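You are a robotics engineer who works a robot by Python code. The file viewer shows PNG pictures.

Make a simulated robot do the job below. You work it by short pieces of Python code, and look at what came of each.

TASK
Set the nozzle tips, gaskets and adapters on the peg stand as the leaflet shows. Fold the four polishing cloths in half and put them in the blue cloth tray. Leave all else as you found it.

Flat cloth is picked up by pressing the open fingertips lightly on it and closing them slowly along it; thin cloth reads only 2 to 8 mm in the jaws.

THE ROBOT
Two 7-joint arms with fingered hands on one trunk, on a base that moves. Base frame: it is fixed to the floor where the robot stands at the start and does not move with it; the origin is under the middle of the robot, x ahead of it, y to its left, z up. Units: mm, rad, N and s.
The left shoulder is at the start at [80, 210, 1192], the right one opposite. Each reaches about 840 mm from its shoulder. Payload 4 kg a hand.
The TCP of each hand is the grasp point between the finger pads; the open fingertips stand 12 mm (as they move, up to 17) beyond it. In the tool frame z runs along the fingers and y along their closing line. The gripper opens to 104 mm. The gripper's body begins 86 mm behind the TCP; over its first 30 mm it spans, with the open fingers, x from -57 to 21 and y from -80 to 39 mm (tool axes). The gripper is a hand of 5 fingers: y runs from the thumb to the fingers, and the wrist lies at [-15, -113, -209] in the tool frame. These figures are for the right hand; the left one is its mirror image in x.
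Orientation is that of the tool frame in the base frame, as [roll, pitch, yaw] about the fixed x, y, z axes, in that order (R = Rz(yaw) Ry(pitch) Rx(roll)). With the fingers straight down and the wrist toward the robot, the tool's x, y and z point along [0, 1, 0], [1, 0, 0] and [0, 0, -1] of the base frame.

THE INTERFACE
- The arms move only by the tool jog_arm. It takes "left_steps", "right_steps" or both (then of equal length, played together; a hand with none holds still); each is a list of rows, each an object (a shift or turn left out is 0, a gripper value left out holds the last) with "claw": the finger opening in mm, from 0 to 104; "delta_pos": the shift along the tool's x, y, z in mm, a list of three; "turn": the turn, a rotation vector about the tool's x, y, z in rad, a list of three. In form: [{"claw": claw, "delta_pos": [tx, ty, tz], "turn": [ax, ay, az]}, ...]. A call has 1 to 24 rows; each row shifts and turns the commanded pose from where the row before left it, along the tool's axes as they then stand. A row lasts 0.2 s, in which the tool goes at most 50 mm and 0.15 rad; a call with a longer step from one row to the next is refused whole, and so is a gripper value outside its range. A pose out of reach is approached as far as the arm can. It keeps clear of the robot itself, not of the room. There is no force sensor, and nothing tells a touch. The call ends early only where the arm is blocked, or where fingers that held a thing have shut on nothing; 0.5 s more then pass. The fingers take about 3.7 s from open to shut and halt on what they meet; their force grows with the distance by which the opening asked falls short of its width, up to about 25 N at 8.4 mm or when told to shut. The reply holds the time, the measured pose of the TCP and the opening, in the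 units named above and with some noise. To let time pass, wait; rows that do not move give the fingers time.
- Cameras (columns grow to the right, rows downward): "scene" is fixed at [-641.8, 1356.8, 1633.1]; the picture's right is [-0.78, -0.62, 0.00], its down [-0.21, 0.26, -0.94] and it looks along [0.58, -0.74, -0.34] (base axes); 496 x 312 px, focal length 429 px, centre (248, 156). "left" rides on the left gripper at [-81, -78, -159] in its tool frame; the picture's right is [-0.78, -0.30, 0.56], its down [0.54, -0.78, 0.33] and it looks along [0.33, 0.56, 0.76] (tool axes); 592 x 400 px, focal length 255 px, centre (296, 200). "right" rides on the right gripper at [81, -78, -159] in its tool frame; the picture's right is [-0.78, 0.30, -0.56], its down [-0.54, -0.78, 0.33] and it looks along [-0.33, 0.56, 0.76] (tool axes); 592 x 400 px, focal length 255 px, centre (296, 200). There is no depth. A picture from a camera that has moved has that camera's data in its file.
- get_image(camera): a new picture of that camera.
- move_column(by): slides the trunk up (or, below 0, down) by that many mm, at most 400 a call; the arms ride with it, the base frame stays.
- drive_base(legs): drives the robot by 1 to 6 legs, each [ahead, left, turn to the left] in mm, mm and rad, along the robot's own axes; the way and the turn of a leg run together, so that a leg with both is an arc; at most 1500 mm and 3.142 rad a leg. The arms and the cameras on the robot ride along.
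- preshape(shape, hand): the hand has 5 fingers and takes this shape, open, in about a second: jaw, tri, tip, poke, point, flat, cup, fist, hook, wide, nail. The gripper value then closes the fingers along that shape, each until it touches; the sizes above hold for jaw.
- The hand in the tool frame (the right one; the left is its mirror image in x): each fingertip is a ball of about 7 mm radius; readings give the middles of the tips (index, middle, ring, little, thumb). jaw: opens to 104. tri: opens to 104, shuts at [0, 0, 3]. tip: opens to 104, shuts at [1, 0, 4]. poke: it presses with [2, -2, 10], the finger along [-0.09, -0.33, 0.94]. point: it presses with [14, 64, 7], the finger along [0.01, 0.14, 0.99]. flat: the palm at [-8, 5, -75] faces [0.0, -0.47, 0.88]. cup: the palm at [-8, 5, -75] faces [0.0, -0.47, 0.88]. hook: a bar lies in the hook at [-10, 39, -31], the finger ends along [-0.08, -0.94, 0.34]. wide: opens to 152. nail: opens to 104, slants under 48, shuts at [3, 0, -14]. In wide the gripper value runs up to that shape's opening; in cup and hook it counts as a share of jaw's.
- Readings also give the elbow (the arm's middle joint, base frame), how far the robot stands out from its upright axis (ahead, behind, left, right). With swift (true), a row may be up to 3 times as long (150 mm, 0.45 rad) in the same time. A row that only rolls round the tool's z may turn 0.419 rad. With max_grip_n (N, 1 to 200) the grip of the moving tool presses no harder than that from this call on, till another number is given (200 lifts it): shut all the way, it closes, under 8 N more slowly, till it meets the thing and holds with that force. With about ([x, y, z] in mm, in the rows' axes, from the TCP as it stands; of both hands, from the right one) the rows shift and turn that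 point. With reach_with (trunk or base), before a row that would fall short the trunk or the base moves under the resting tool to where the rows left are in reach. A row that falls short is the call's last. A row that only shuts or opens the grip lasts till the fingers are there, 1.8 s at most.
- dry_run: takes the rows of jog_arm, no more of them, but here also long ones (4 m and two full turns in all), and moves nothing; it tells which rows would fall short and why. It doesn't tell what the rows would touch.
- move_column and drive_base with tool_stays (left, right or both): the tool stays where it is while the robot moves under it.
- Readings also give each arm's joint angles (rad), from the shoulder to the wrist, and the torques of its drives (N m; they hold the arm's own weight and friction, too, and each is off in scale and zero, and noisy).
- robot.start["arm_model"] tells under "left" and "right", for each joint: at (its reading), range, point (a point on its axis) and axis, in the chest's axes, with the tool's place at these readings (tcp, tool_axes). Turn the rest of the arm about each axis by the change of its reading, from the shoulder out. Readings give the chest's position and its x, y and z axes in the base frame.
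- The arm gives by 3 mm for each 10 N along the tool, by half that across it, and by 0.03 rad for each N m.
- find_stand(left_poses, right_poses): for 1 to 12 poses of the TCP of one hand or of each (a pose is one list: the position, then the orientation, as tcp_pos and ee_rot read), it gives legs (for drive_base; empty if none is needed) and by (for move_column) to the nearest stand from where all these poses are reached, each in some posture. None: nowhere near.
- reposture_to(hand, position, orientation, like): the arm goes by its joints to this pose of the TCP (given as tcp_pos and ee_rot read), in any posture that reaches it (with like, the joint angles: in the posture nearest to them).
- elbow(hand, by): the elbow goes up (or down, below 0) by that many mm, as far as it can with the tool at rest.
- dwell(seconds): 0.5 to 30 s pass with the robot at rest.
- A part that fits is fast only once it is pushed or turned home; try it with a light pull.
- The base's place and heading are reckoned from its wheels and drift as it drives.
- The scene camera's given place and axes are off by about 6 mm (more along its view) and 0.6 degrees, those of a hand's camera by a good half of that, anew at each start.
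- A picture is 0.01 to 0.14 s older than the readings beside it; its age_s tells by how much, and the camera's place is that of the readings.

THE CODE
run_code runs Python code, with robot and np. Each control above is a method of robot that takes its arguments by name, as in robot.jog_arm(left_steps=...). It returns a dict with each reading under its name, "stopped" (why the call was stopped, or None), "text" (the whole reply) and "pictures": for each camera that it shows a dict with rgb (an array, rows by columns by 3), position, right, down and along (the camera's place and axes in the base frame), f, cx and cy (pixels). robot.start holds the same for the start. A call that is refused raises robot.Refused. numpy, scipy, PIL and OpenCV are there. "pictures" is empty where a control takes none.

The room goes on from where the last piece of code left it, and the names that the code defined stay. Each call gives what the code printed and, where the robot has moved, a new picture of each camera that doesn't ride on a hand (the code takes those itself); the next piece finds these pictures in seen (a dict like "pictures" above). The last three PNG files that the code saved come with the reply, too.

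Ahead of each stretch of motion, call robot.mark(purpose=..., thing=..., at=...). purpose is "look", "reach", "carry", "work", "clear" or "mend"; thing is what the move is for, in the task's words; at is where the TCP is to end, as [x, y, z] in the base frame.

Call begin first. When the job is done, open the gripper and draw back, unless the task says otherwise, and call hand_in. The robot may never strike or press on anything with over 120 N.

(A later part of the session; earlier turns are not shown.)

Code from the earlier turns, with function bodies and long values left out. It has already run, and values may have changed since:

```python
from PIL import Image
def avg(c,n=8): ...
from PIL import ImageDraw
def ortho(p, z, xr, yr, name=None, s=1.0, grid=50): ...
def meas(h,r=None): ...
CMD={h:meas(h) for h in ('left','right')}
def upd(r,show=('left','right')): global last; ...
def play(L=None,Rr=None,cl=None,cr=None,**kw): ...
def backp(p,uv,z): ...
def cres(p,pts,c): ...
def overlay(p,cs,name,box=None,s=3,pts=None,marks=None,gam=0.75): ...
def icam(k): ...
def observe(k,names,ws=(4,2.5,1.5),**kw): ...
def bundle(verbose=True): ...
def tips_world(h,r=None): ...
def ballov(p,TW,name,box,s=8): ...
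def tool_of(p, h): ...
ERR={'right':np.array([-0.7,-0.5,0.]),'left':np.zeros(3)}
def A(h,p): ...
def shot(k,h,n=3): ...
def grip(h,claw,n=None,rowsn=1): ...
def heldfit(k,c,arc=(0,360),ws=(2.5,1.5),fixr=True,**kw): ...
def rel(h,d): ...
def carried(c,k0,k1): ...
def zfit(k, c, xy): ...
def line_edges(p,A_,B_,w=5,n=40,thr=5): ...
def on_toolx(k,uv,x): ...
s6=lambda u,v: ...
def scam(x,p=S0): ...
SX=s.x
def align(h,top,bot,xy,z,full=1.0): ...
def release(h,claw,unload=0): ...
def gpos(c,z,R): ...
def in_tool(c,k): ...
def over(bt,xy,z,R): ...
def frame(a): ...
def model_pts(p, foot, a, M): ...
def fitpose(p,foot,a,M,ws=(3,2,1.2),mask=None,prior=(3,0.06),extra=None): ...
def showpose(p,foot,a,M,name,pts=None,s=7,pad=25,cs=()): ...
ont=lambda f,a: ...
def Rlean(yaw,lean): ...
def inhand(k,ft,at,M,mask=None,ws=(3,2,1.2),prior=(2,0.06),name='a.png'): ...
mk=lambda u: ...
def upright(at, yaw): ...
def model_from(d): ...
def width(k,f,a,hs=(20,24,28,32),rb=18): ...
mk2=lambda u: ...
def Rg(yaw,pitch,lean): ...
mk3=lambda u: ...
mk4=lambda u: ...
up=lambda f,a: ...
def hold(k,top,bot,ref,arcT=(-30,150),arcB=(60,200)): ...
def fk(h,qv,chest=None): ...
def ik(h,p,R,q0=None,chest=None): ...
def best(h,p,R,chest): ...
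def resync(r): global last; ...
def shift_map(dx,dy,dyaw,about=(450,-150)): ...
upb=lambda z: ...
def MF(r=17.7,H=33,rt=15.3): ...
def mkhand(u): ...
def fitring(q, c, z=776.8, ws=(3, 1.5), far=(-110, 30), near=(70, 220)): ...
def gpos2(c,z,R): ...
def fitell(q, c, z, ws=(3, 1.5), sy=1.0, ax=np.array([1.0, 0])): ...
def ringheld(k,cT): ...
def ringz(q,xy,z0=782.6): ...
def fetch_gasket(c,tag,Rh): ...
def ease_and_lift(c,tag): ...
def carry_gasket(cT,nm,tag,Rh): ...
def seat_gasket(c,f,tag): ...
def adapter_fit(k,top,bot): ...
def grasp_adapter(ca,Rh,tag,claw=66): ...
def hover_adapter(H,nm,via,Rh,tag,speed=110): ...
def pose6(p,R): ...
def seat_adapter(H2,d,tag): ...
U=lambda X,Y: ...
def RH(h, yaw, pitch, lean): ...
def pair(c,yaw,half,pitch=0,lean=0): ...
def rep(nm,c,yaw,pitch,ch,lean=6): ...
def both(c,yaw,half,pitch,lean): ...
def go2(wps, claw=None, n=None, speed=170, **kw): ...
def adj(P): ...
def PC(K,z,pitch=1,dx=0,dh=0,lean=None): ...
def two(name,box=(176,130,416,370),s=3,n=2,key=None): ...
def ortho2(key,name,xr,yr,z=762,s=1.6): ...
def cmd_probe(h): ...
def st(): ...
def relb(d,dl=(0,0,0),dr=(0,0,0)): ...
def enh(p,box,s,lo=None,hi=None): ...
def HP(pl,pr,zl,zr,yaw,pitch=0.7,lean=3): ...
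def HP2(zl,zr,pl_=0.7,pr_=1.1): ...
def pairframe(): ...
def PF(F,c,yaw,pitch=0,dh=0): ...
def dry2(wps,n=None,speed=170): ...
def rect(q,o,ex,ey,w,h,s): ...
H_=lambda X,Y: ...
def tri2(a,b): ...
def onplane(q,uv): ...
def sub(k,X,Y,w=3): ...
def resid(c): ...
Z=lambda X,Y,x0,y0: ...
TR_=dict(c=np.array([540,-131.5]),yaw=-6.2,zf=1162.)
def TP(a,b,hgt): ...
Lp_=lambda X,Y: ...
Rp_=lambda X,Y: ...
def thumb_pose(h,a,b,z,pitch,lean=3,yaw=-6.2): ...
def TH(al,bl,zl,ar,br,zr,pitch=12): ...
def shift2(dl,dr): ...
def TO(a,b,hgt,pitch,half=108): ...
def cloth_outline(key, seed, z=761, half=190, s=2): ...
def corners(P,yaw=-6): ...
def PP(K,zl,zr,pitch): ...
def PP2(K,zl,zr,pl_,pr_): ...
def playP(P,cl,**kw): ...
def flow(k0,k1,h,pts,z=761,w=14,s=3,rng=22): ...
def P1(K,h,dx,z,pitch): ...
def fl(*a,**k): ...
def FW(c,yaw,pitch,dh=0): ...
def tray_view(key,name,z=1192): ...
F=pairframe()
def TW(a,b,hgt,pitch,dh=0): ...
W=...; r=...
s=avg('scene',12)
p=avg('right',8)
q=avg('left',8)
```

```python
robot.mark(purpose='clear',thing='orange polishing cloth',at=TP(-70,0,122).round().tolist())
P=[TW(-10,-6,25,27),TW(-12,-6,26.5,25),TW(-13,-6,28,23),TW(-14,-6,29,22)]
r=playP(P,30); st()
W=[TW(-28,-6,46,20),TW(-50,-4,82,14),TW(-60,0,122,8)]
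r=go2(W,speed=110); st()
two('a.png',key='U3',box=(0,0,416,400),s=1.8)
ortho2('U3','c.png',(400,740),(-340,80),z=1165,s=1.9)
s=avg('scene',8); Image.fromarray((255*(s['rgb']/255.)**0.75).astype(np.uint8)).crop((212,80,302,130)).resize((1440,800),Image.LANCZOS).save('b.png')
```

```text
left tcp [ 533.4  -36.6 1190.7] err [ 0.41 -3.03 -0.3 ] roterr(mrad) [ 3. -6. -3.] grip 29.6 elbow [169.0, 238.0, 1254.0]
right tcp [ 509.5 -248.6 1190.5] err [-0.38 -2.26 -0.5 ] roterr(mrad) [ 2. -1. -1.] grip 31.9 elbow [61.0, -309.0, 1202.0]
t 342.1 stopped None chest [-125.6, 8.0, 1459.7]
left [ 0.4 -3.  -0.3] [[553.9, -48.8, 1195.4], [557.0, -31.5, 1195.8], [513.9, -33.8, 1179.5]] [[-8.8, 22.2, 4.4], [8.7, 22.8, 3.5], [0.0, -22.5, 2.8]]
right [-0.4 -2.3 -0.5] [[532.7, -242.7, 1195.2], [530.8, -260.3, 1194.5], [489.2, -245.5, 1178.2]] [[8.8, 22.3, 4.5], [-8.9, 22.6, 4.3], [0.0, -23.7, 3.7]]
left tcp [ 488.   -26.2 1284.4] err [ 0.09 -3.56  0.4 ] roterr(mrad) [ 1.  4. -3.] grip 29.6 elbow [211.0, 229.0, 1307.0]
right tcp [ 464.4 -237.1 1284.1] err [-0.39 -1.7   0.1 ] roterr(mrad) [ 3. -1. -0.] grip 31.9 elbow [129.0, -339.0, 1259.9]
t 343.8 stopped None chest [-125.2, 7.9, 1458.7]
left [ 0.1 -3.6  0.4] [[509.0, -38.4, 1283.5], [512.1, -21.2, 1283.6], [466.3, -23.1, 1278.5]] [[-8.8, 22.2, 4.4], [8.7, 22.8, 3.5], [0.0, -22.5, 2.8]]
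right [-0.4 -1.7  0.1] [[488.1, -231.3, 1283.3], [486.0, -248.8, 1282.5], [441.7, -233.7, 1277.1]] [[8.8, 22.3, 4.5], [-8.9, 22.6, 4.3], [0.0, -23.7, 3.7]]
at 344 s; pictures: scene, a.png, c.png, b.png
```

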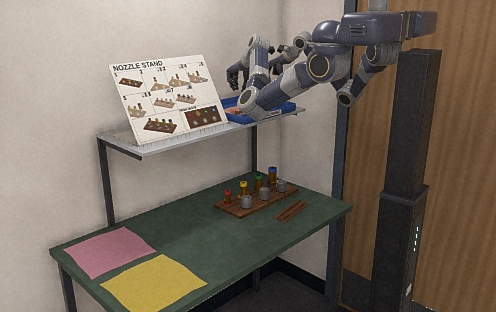

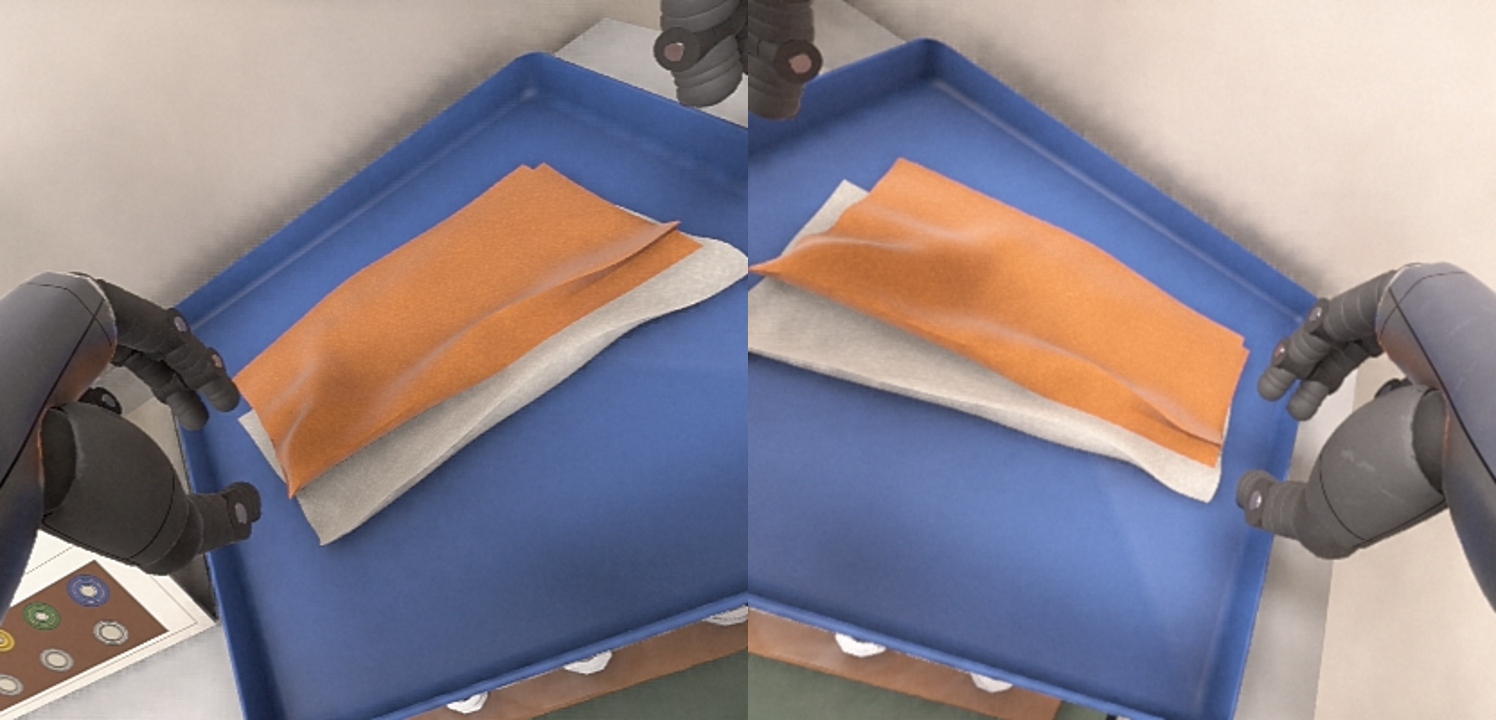

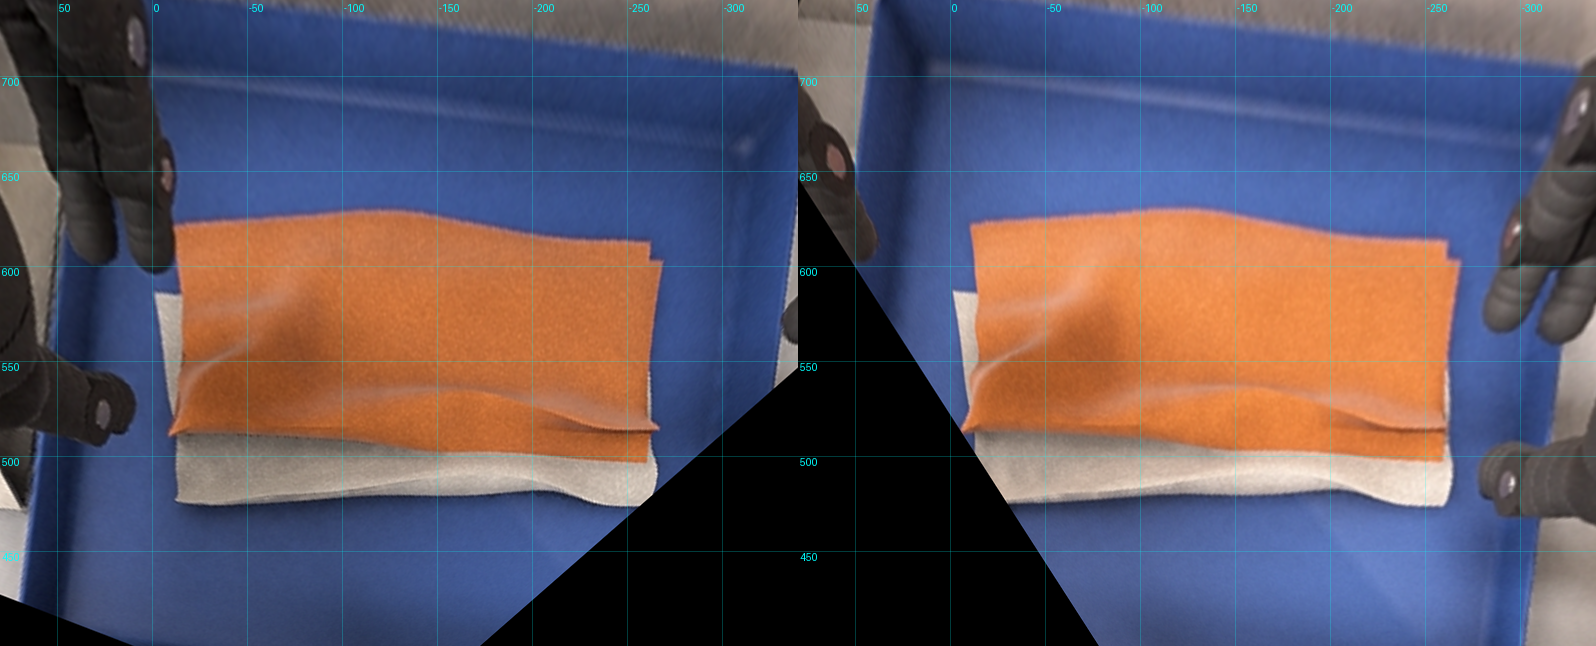

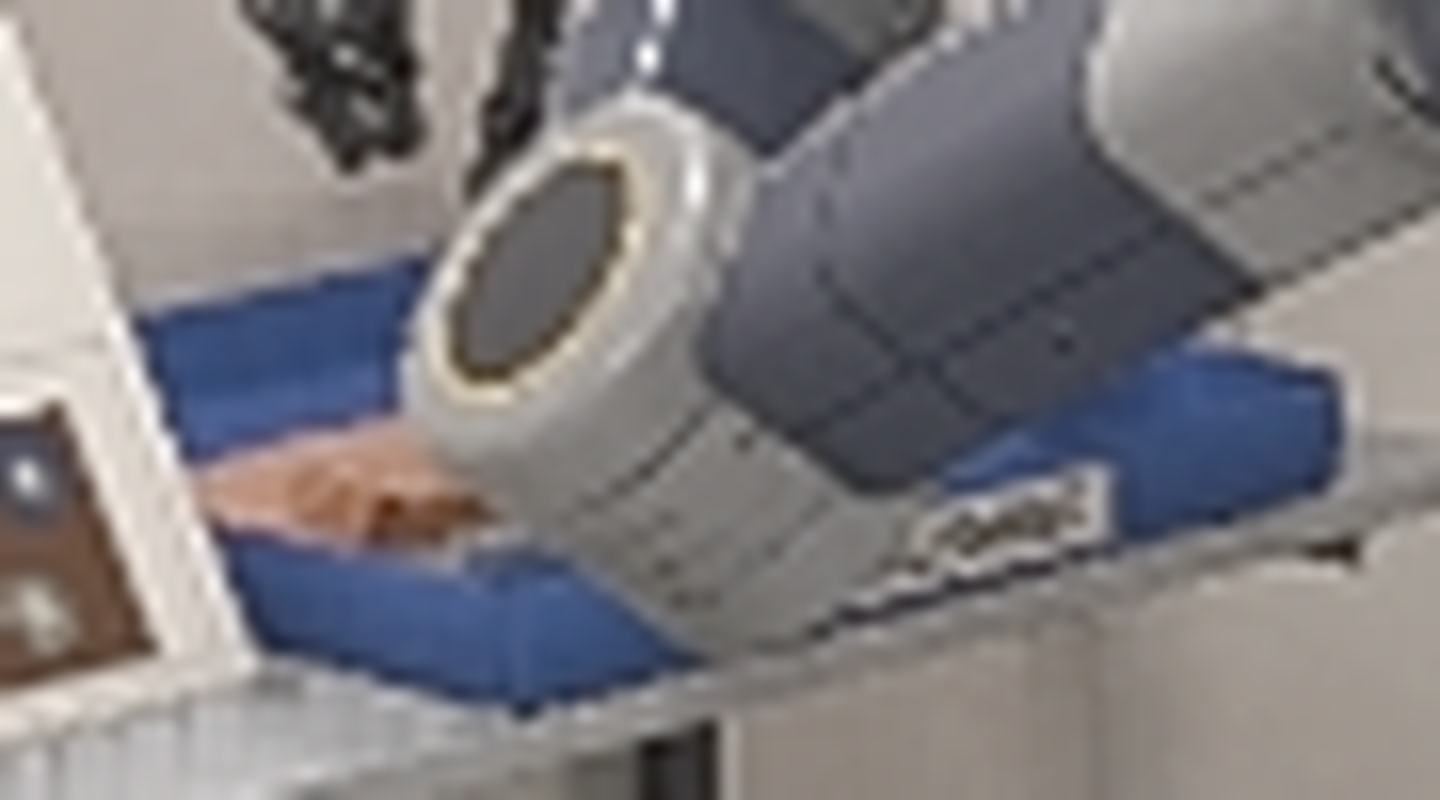

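```python
robot.mark(purpose='reach',thing='yellow polishing cloth',at=[348,612,772])
ERR['left']=np.zeros(3); ERR['right']=np.zeros(3)
W=[pair((385,-75,1278),-6,108,8,3),pair((300,35,1245),-5.5,108,8,3)]
if dry2(W,speed=180):
    r=go2(W,claw=98,speed=180)
    r=robot.drive_base(legs=[[-5,515,0]]); resync(r)
    print([tips_world(h).round(0)[[0,1,4]].tolist() for h in ('left','right')])
    if not r['stopped']:
        r=robot.move_column(by=-270); resync(r)
        shot('Y1l','left',5); shot('Y1r','right',5)
        ortho2('Y1','a.png',(150,520),(440,800),z=761,s=2.1)
```

```text
8 every row is in reach

left tcp [ 310.3  140.6 1245.4] err [-0.05 -1.9   0.4 ] roterr(mrad) [ 2. -2.  1.] grip 97.4 elbow [52.0, 308.0, 1191.0]
right tcp [ 289.2  -73.2 1245.2] err [-0.45 -0.7   0.2 ] roterr(mrad) [ 2. -4. -5.] grip 95.1 elbow [91.0, -271.0, 1204.0]
t 346.3 stopped None chest [-127.0, 9.4, 1459.8]
base [-133.3, 518.5, -0.002] stopped None L [305.3, 645.1, 1245.1] [3.0, 0.048, 1.464] R [283.8, 431.9, 1245.0] [2.998, -0.055, 1.476] chest [-132.2, 514.8, 1459.8]
[[[355.0, 632.0, 1248.0], [362.0, 648.0, 1248.0], [249.0, 650.0, 1234.0]], [[340.0, 434.0, 1249.0], [339.0, 418.0, 1249.0], [228.0, 437.0, 1235.0]]]
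base [-133.4, 518.8, -0.002] stopped None L [304.7, 647.0, 975.5] [2.998, 0.05, 1.466] R [282.8, 434.5, 976.2] [2.998, -0.054, 1.477] chest [-133.3, 517.4, 1189.8]
at 354 s; pictures: scene, a.png
```

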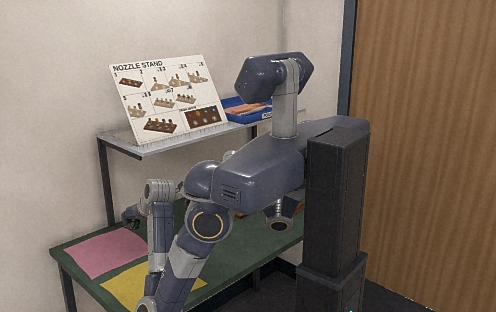

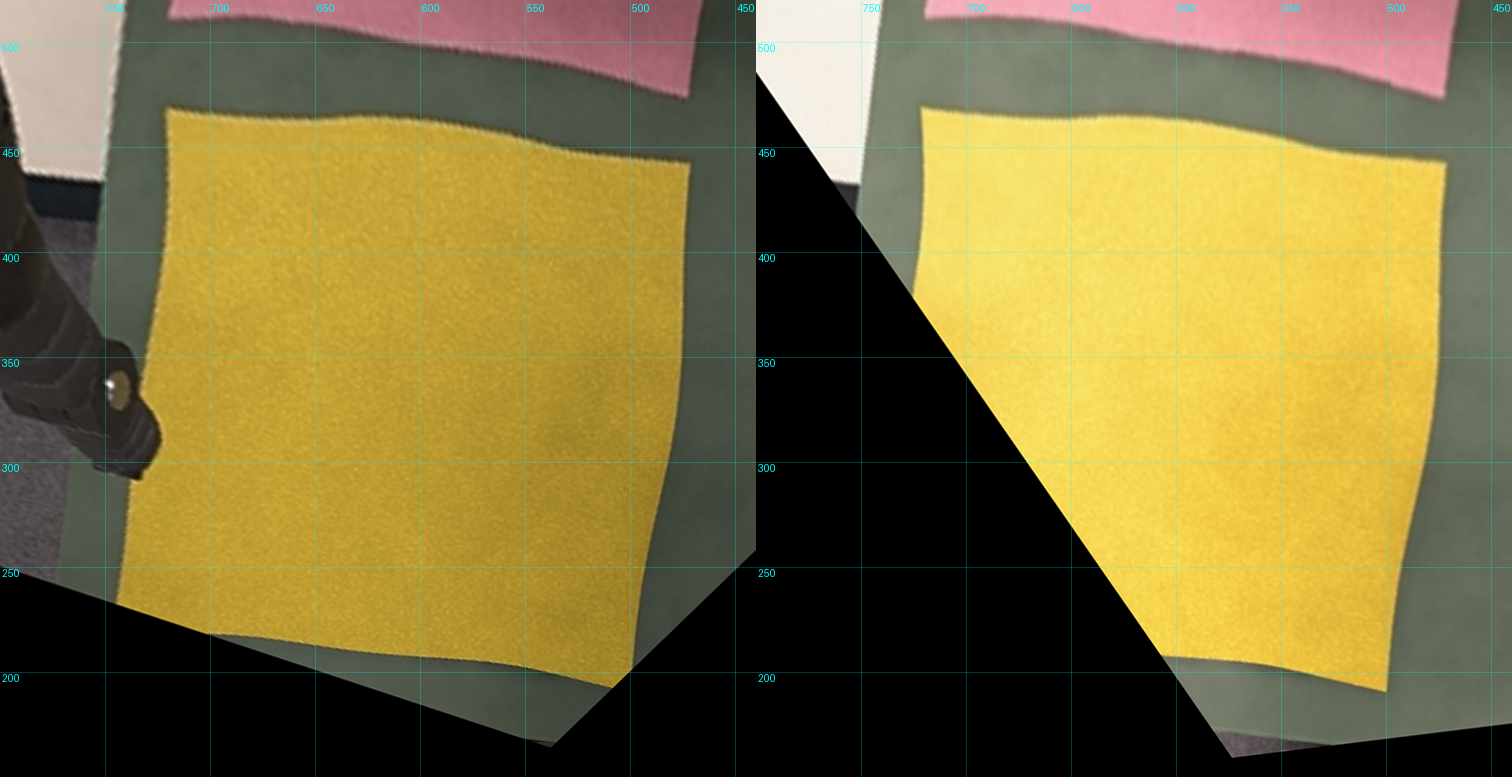

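```python
KY=dict(pl=np.array([340.7,710.4]),pr=np.array([318.2,499.7]),yaw=-6.1)
def PK(K,dx,zl,zr,pitch): return {'left':P1(K,'left',dx,zl,pitch),'right':P1(K,'right',dx,zr,pitch)}
W=[PK(KY,-4,850,850,3),PK(KY,4,805,805,1.5),PK(KY,4,781,781,1.5)]
if dry2(W,speed=160):
    r=go2(W,claw=56,speed=160,max_grip_n=14); st(); ERR.update({h:meas(h)[0]-CMD[h][0] for h in ('left','right')})
    two('a.png',key='Y2',box=(56,60,416,400),s=2,n=3); ortho2('Y2','b.png',(150,520),(440,800),z=761,s=2.1)
```

```text
8 every row is in reach

left tcp [345.6 708.8 780.7] err [ 0.92 -1.17 -0.3 ] roterr(mrad) [ 4.  1. -5.] grip 54.5 elbow [-56.0, 749.0, 890.0]
right tcp [323.1 496.9 780.4] err [ 0.92 -2.37 -0.6 ] roterr(mrad) [-0. -1.  3.] grip 55.4 elbow [20.0, 257.0, 904.0]
t 356.4 stopped None chest [-133.2, 517.6, 1189.9]
left [ 0.9 -1.2 -0.3] [[379.7, 695.3, 778.2], [381.3, 713.4, 776.7], [310.0, 711.9, 776.4]] [[-9.4, 35.3, 3.8], [8.8, 34.9, 4.4], [-0.7, -35.8, 3.5]]
right [ 0.9 -2.4 -0.6] [[358.5, 502.4, 777.4], [357.0, 484.1, 777.0], [287.5, 500.9, 776.0]] [[8.9, 34.5, 4.4], [-9.5, 34.9, 3.9], [0.1, -35.9, 3.4]]
at 356 s; pictures: scene, a.png, b.png
```

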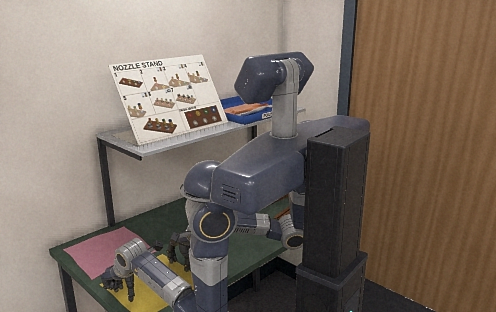

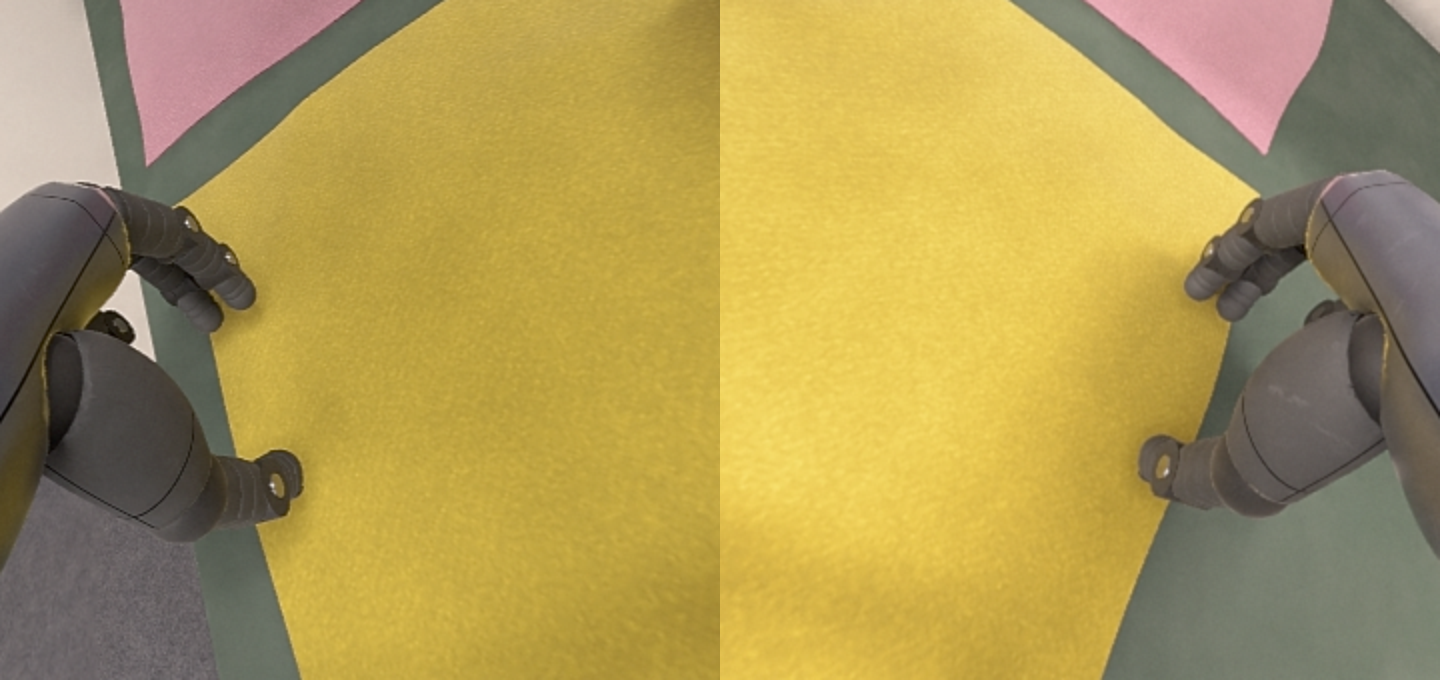

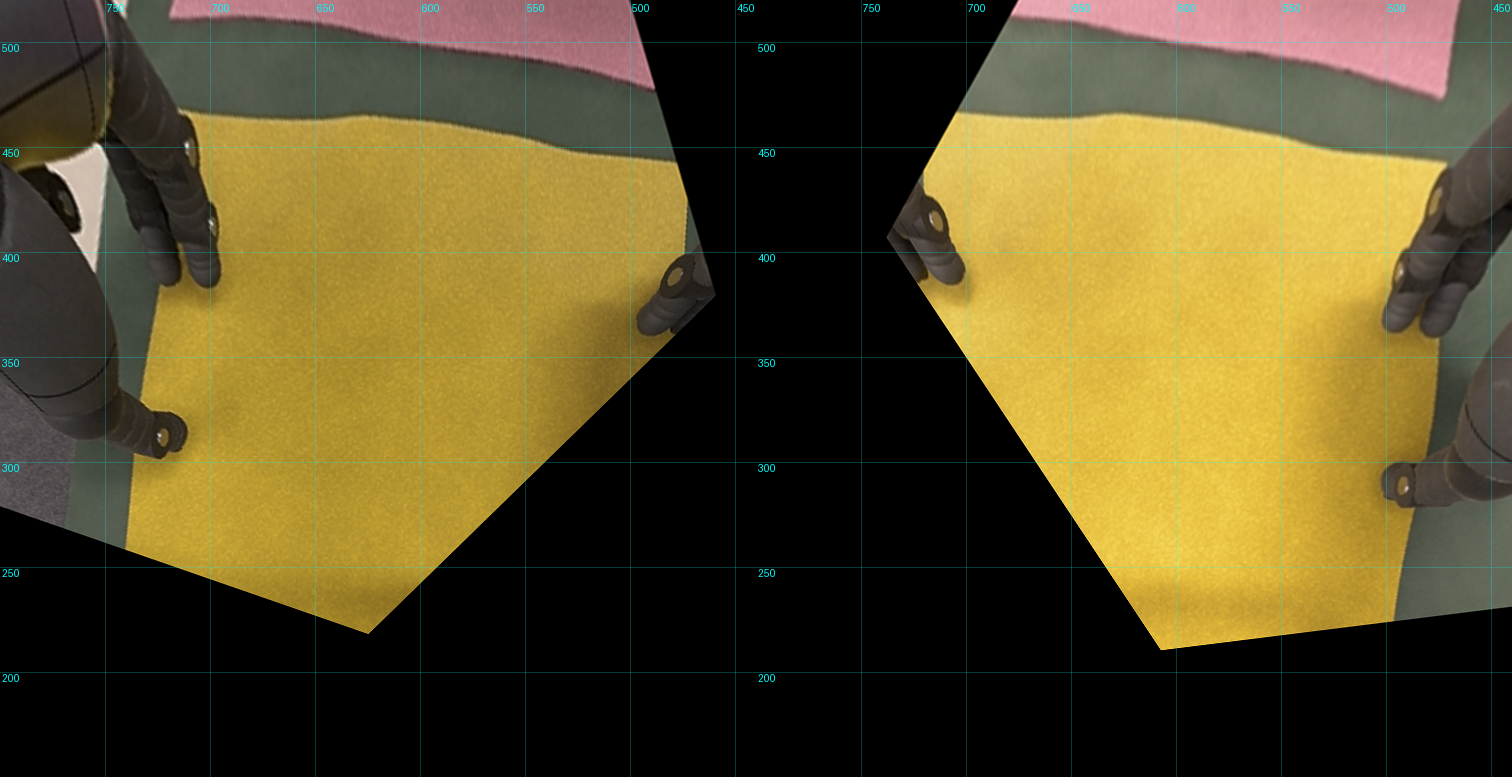

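```python
def gather(K,zl,zr,pl_,pr_,c=4,travel=26):
    f=np.r_[0,0,np.arange(1,9)/8,1,1]; dz=np.r_[3.0,0.3,-0.7*np.arange(1,9)/8,-0.72,-0.72]
    L=[P1(K,'left',c+travel*x,zl+d,pl_) for x,d in zip(f,dz)]; Rr=[P1(K,'right',c+travel*x,zr+d,pr_) for x,d in zip(f,dz)]
    cl=[None,None]+[0]*(len(f)-2)
    return play(L,Rr,cl,cl)
robot.mark(purpose='work',thing='yellow polishing cloth',at=[359,602,772])
r=gather(KY,772.2,772.6,1.3,0.9); st()
two('a.png',key='Y3',box=(56,60,416,400),s=2,n=3); ortho2('Y3','b.png',(150,520),(440,800),z=761,s=2.1)
```

```text
left tcp [372.3 707.5 773.7] err [ 2.69 -0.89  1.92] roterr(mrad) [ 3. -4. -5.] grip 16.8 elbow [-32.0, 778.0, 895.0]
right tcp [349.1 496.  773.1] err [ 1.99 -2.89  0.62] roterr(mrad) [-2. -2. -5.] grip 9.9 elbow [44.0, 255.0, 911.0]
t 359.3 stopped None chest [-132.8, 517.4, 1189.9]
left [ 2.7 -0.9  1.9] [[371.7, 698.8, 771.4], [378.5, 714.9, 768.2], [335.1, 711.4, 769.8]] [[-8.6, 0.3, 2.7], [8.3, 5.2, 5.2], [-0.1, -37.5, 2.9]]
right [ 2.  -2.9  0.6] [[349.0, 505.2, 770.4], [353.4, 487.9, 768.4], [322.3, 498.9, 770.0]] [[9.0, -1.2, 3.1], [-7.8, 5.1, 4.4], [-0.2, -27.0, 2.6]]
at 361 s; pictures: scene, a.png, b.png
```

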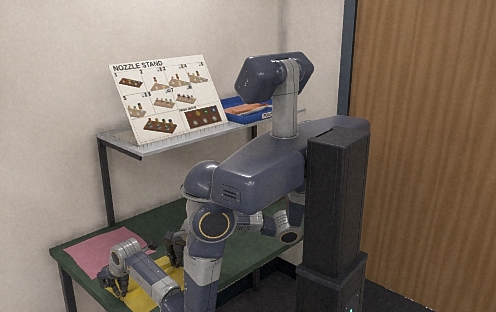

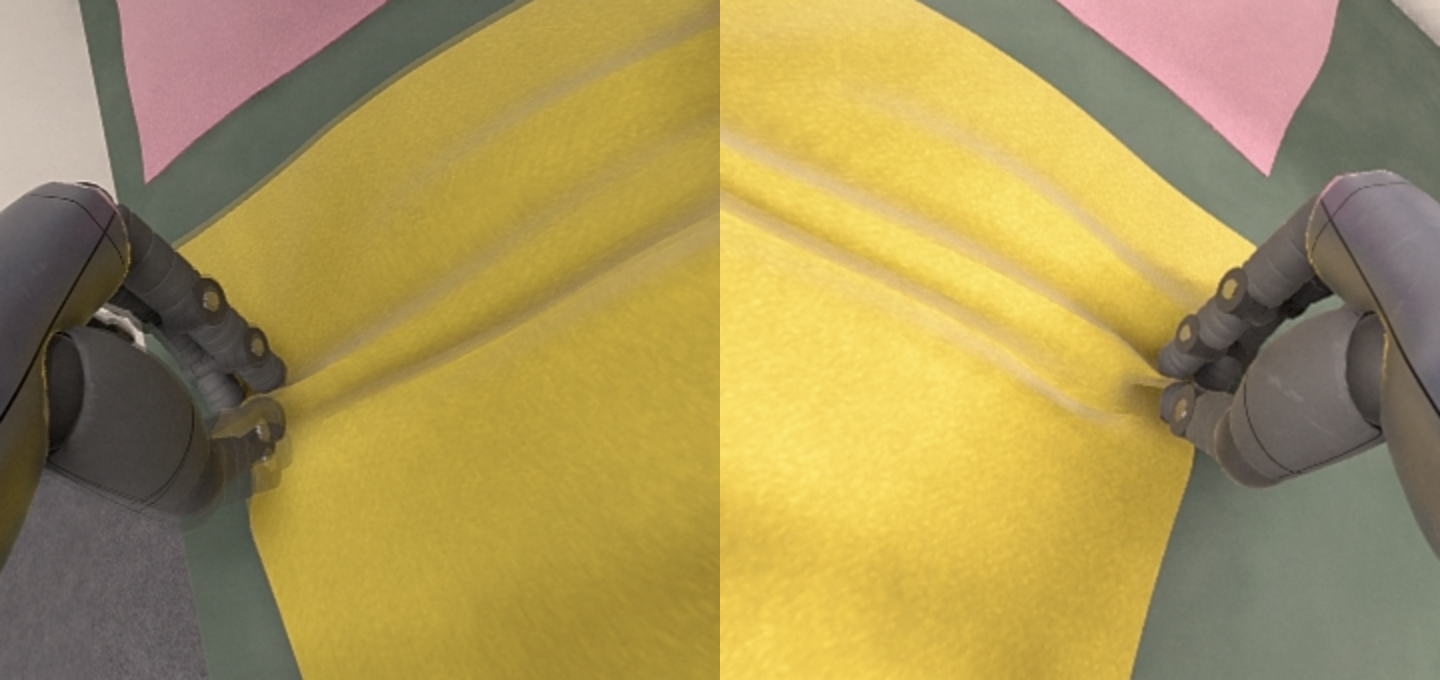

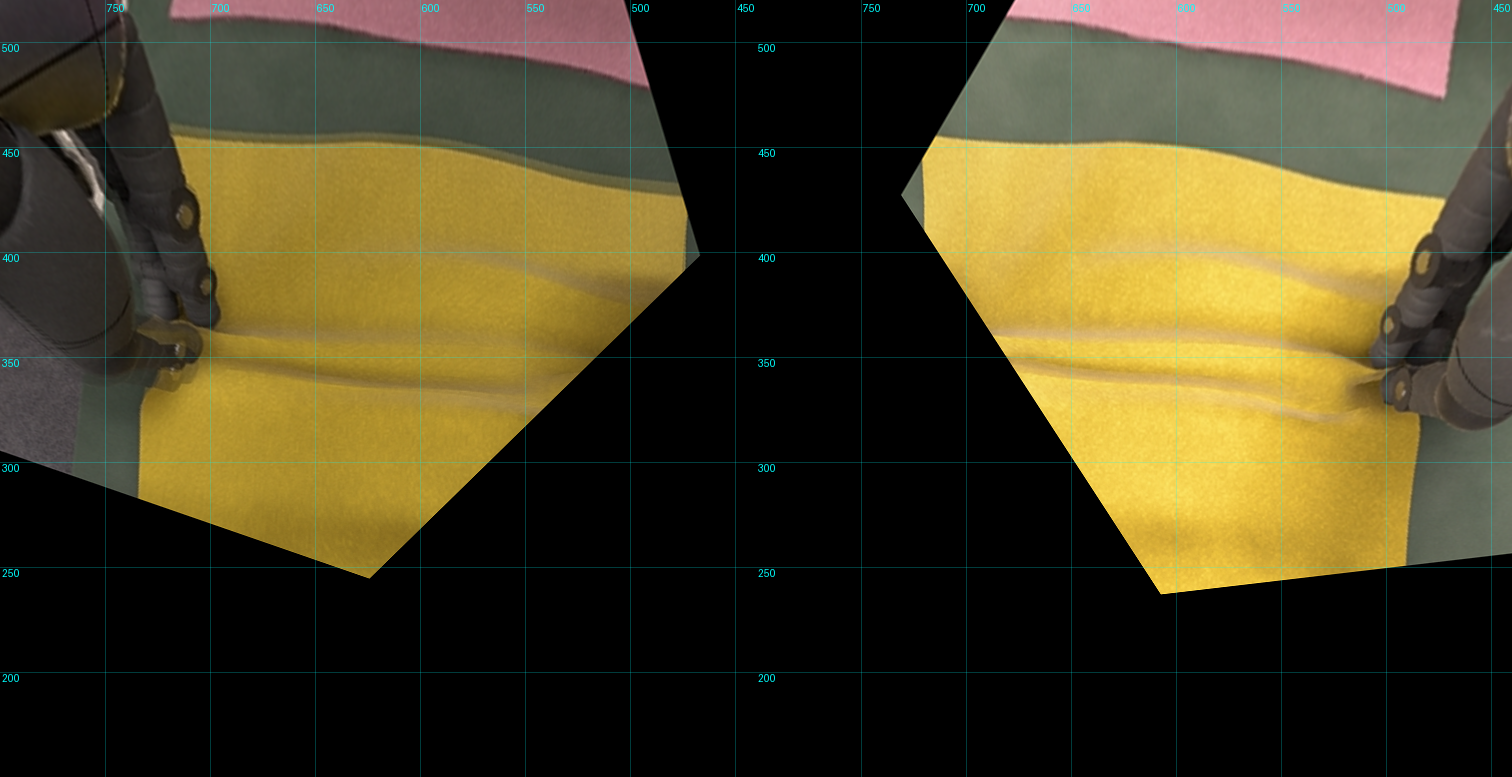

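```python
r=robot.jog_arm(left_steps=[{'claw':0}],right_steps=[{'claw':0}]); upd(r); st()
two('a.png',key='Y4',box=(56,60,416,400),s=2,n=5); ortho2('Y4','b.png',(150,520),(440,800),z=761,s=2.1)
print(fl('Y2','Y4','l',[(265,690),(262,660),(250,625),(430,680)],w=12,rng=50)); print(fl('Y2','Y4','r',[(245,520),(250,545),(240,590),(415,520)],w=12,rng=50))
s=avg('scene',8); ortho(scam(SX,s),761,(150,520),(440,800),'c.png',2.1)
```

```text
left tcp [370.  707.8 772.3] err [ 0.39 -0.59  0.52] roterr(mrad) [ 2.  2. -3.] grip 0.6 elbow [-32.0, 778.0, 894.0]
right tcp [348.2 496.8 774. ] err [ 1.09 -2.09  1.52] roterr(mrad) [-1. -2. -5.] grip 0.0 elbow [45.0, 255.0, 912.0]
t 361.1 stopped None chest [-133.8, 517.7, 1189.9]
left [ 0.4 -0.6  0.5] [[365.6, 699.4, 769.9], [365.8, 718.1, 770.6], [353.4, 707.3, 770.8]] [[-8.7, -3.5, 2.8], [9.9, -5.3, 1.1], [-2.3, -16.5, 1.3]]
right [ 1.1 -2.1  1.5] [[346.7, 506.5, 772.7], [345.1, 487.3, 770.9], [333.3, 498.5, 772.2]] [[9.4, -2.6, 1.7], [-9.9, -2.1, 2.6], [0.0, -15.0, 1.5]]
[(265.0, 690.0, 20.0, -5.3, 0.8), (262.0, 660.0, 21.0, -5.0, 0.75), (250.0, 625.0, 22.7, -5.0, 0.4), (430.0, 680.0, -11.7, 0.0, 0.79)]
[(245.0, 520.0, 28.7, -4.3, 0.53), (250.0, 545.0, 26.7, -4.7, 0.6), (240.0, 590.0, 24.0, -5.7, 0.73), (415.0, 520.0, -14.3, 1.0, 0.67)]
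at 361 s; pictures: scene, a.png, b.png, c.png
```

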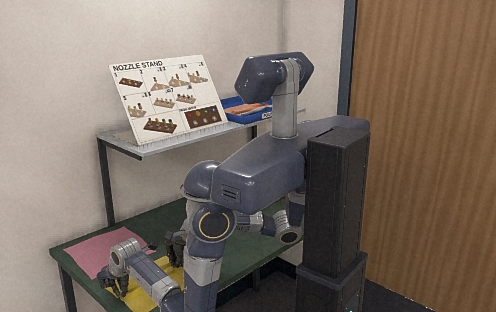

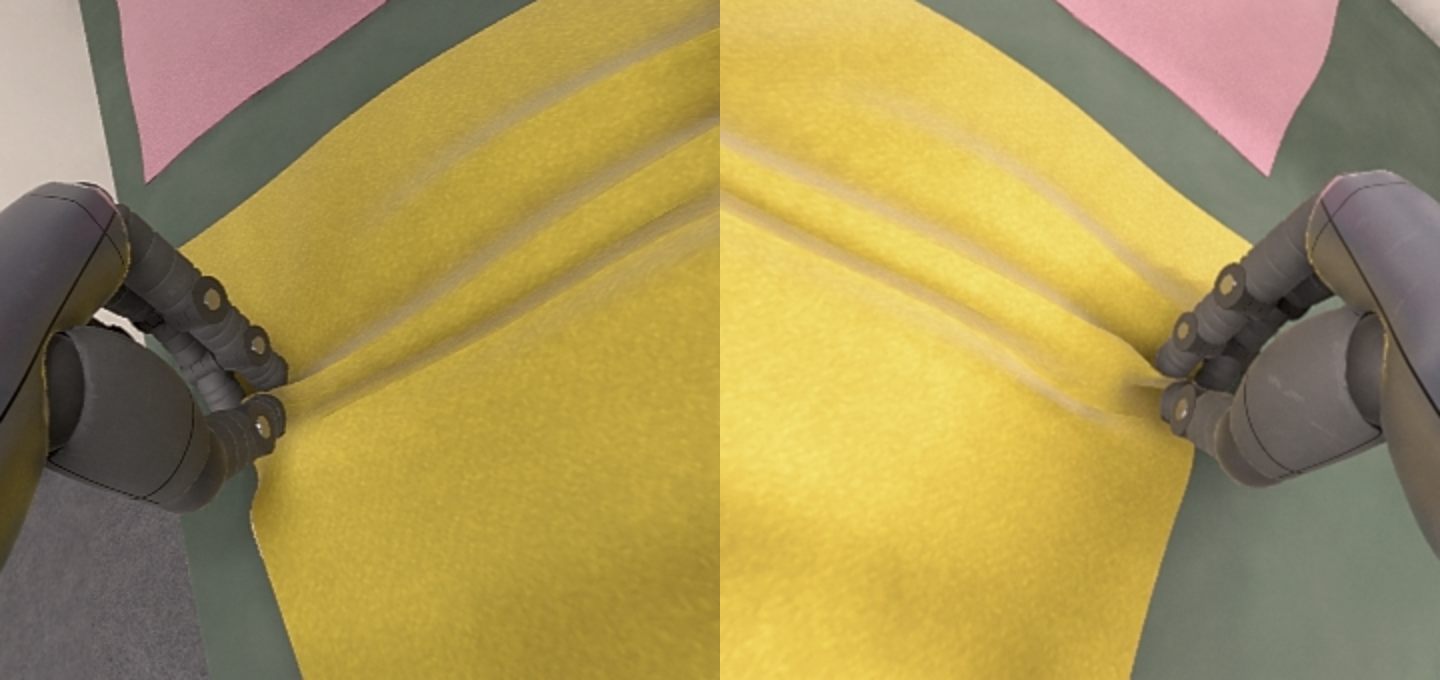

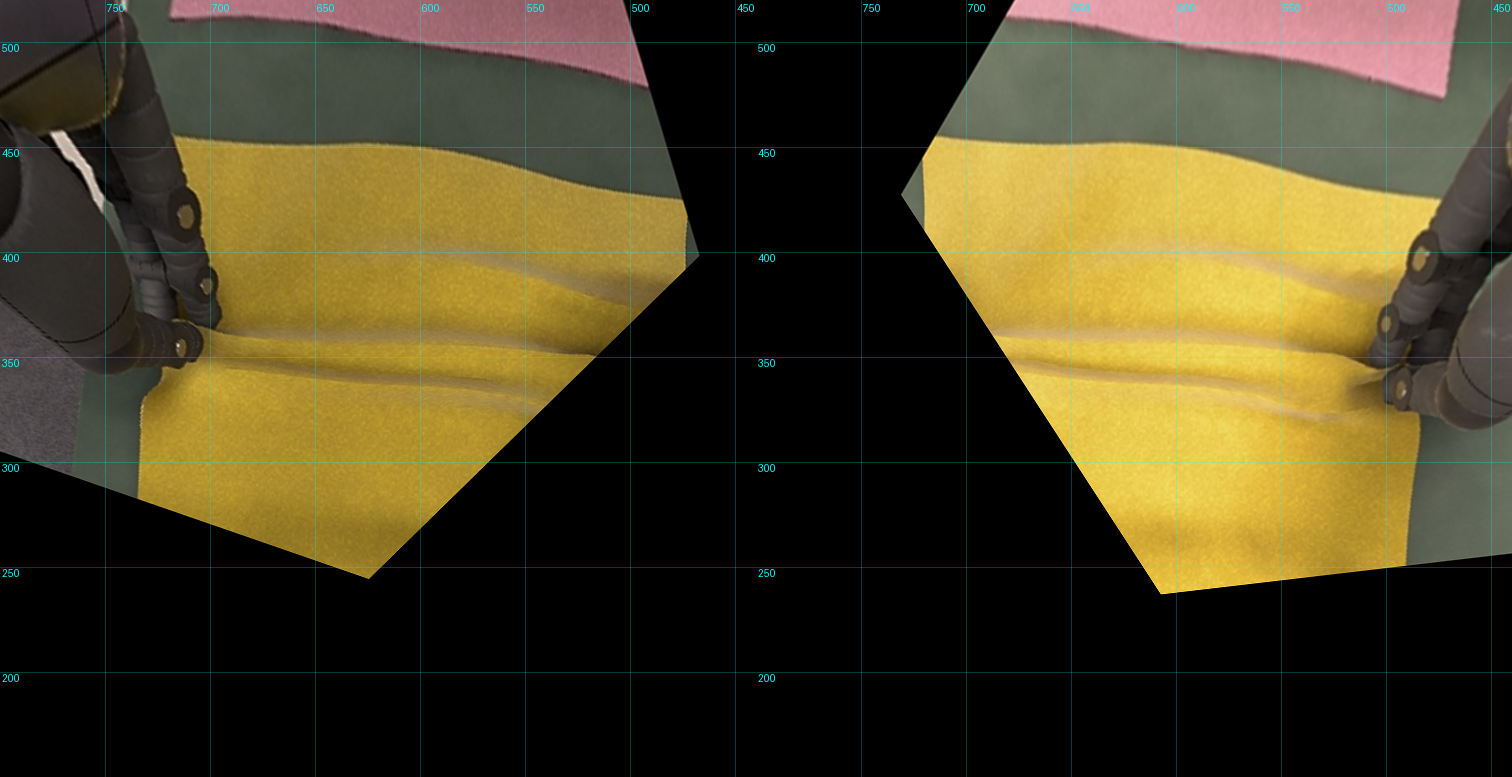

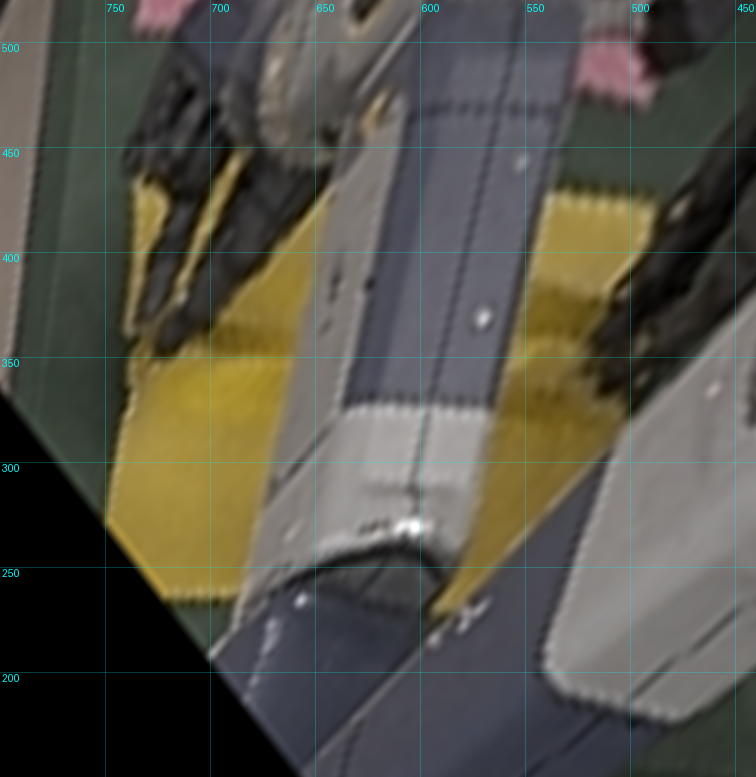

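```python
robot.mark(purpose='mend',thing='yellow polishing cloth',at=[358,602,772])
f=[0.05,0.15,0.4,0.8,1,1,1]; zz=[2,5,10,10,7,3,0]
L=[P1(KY,'left',30-24.5*x,772.6+z,1.3+1.7*x) for x,z in zip(f,zz)]; Rr=[P1(KY,'right',30-20.5*x,773.1+z,0.9+2.1*x) for x,z in zip(f,zz)]
r=play(L,Rr,26,23); st()
two('c.png',key='Y5',box=(56,60,416,400),s=2,n=2)
n=8; f=np.minimum(1,np.arange(1,n+1)/5)
L=[P1(KY,'left',5.5+24*x,772.4-0.4*x-0.01*i,3) for i,x in enumerate(f)]; Rr=[P1(KY,'right',9.5+21*x,772.9-0.4*x-0.01*i,3) for i,x in enumerate(f)]
r=play(L+[L[-1]],Rr+[Rr[-1]],[None]+[0]*n,[None]+[0]*n); st()
two('a.png',key='Y6',box=(56,60,416,400),s=2,n=4); ortho2('Y6','b.png',(150,520),(440,800),z=761,s=2.1)
print(fl('Y2','Y6','l',[(265,690),(262,660),(250,625),(430,680)],w=12,rng=62)); print(fl('Y2','Y6','r',[(245,520),(250,545),(240,590),(415,520)],w=12,rng=62))
```

```text
left tcp [345.4 710.  773.3] err [ 0.15 -0.99  0.4 ] roterr(mrad) [ 1.  5. -2.] grip 27.3 elbow [-64.0, 741.0, 890.0]
right tcp [327.3 498.9 773.5] err [ 0.58 -2.17 -0.2 ] roterr(mrad) [-3.  2.  0.] grip 25.5 elbow [18.0, 259.0, 903.0]
t 363.1 stopped None chest [-133.7, 517.5, 1190.0]
left [ 0.2 -1.   0.4] [[364.4, 698.7, 771.4], [367.1, 715.8, 770.3], [324.5, 712.3, 768.9]] [[-9.0, 20.0, 3.3], [8.3, 20.8, 3.6], [0.2, -21.2, 3.4]]
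right [ 0.6 -2.2 -0.2] [[347.4, 506.6, 771.3], [344.7, 488.4, 770.9], [307.8, 501.5, 769.5]] [[9.6, 19.0, 3.6], [-8.8, 18.3, 3.1], [0.4, -19.8, 3.0]]
left tcp [368.7 706.8 772.6] err [-0.41 -1.64  0.37] roterr(mrad) [ 1.  5. -4.] grip 0.6 elbow [-40.0, 769.0, 892.0]
right tcp [348.9 496.2 773.8] err [ 1.3  -2.63  0.77] roterr(mrad) [-3.  4.  0.] grip 0.0 elbow [40.0, 254.0, 910.0]
t 365.4 stopped None chest [-134.2, 517.4, 1189.7]
left [-0.4 -1.6  0.4] [[365.4, 698.8, 770.1], [367.8, 715.6, 770.5], [353.0, 708.5, 769.6]] [[-8.2, -2.5, 2.8], [8.7, -2.0, 1.6], [0.1, -15.9, 2.2]]
right [ 1.3 -2.6  0.8] [[350.2, 506.3, 771.4], [349.2, 487.9, 770.4], [336.9, 497.9, 770.5]] [[10.0, 0.1, 2.9], [-8.4, 1.0, 3.0], [0.3, -12.3, 2.7]]
[(265.0, 690.0, 43.7, -4.3, 0.31), (262.0, 660.0, 41.0, -3.7, 0.61), (250.0, 625.0, 39.0, -2.3, 0.64), (430.0, 680.0, -17.0, -0.7, 0.47)]
[(245.0, 520.0, 37.3, 1.3, 0.39), (250.0, 545.0, 36.3, -0.7, 0.68), (240.0, 590.0, 37.3, -1.3, 0.68), (415.0, 520.0, -16.3, 1.7, 0.7)]
at 366 s; pictures: scene, c.png, a.png, b.png
```

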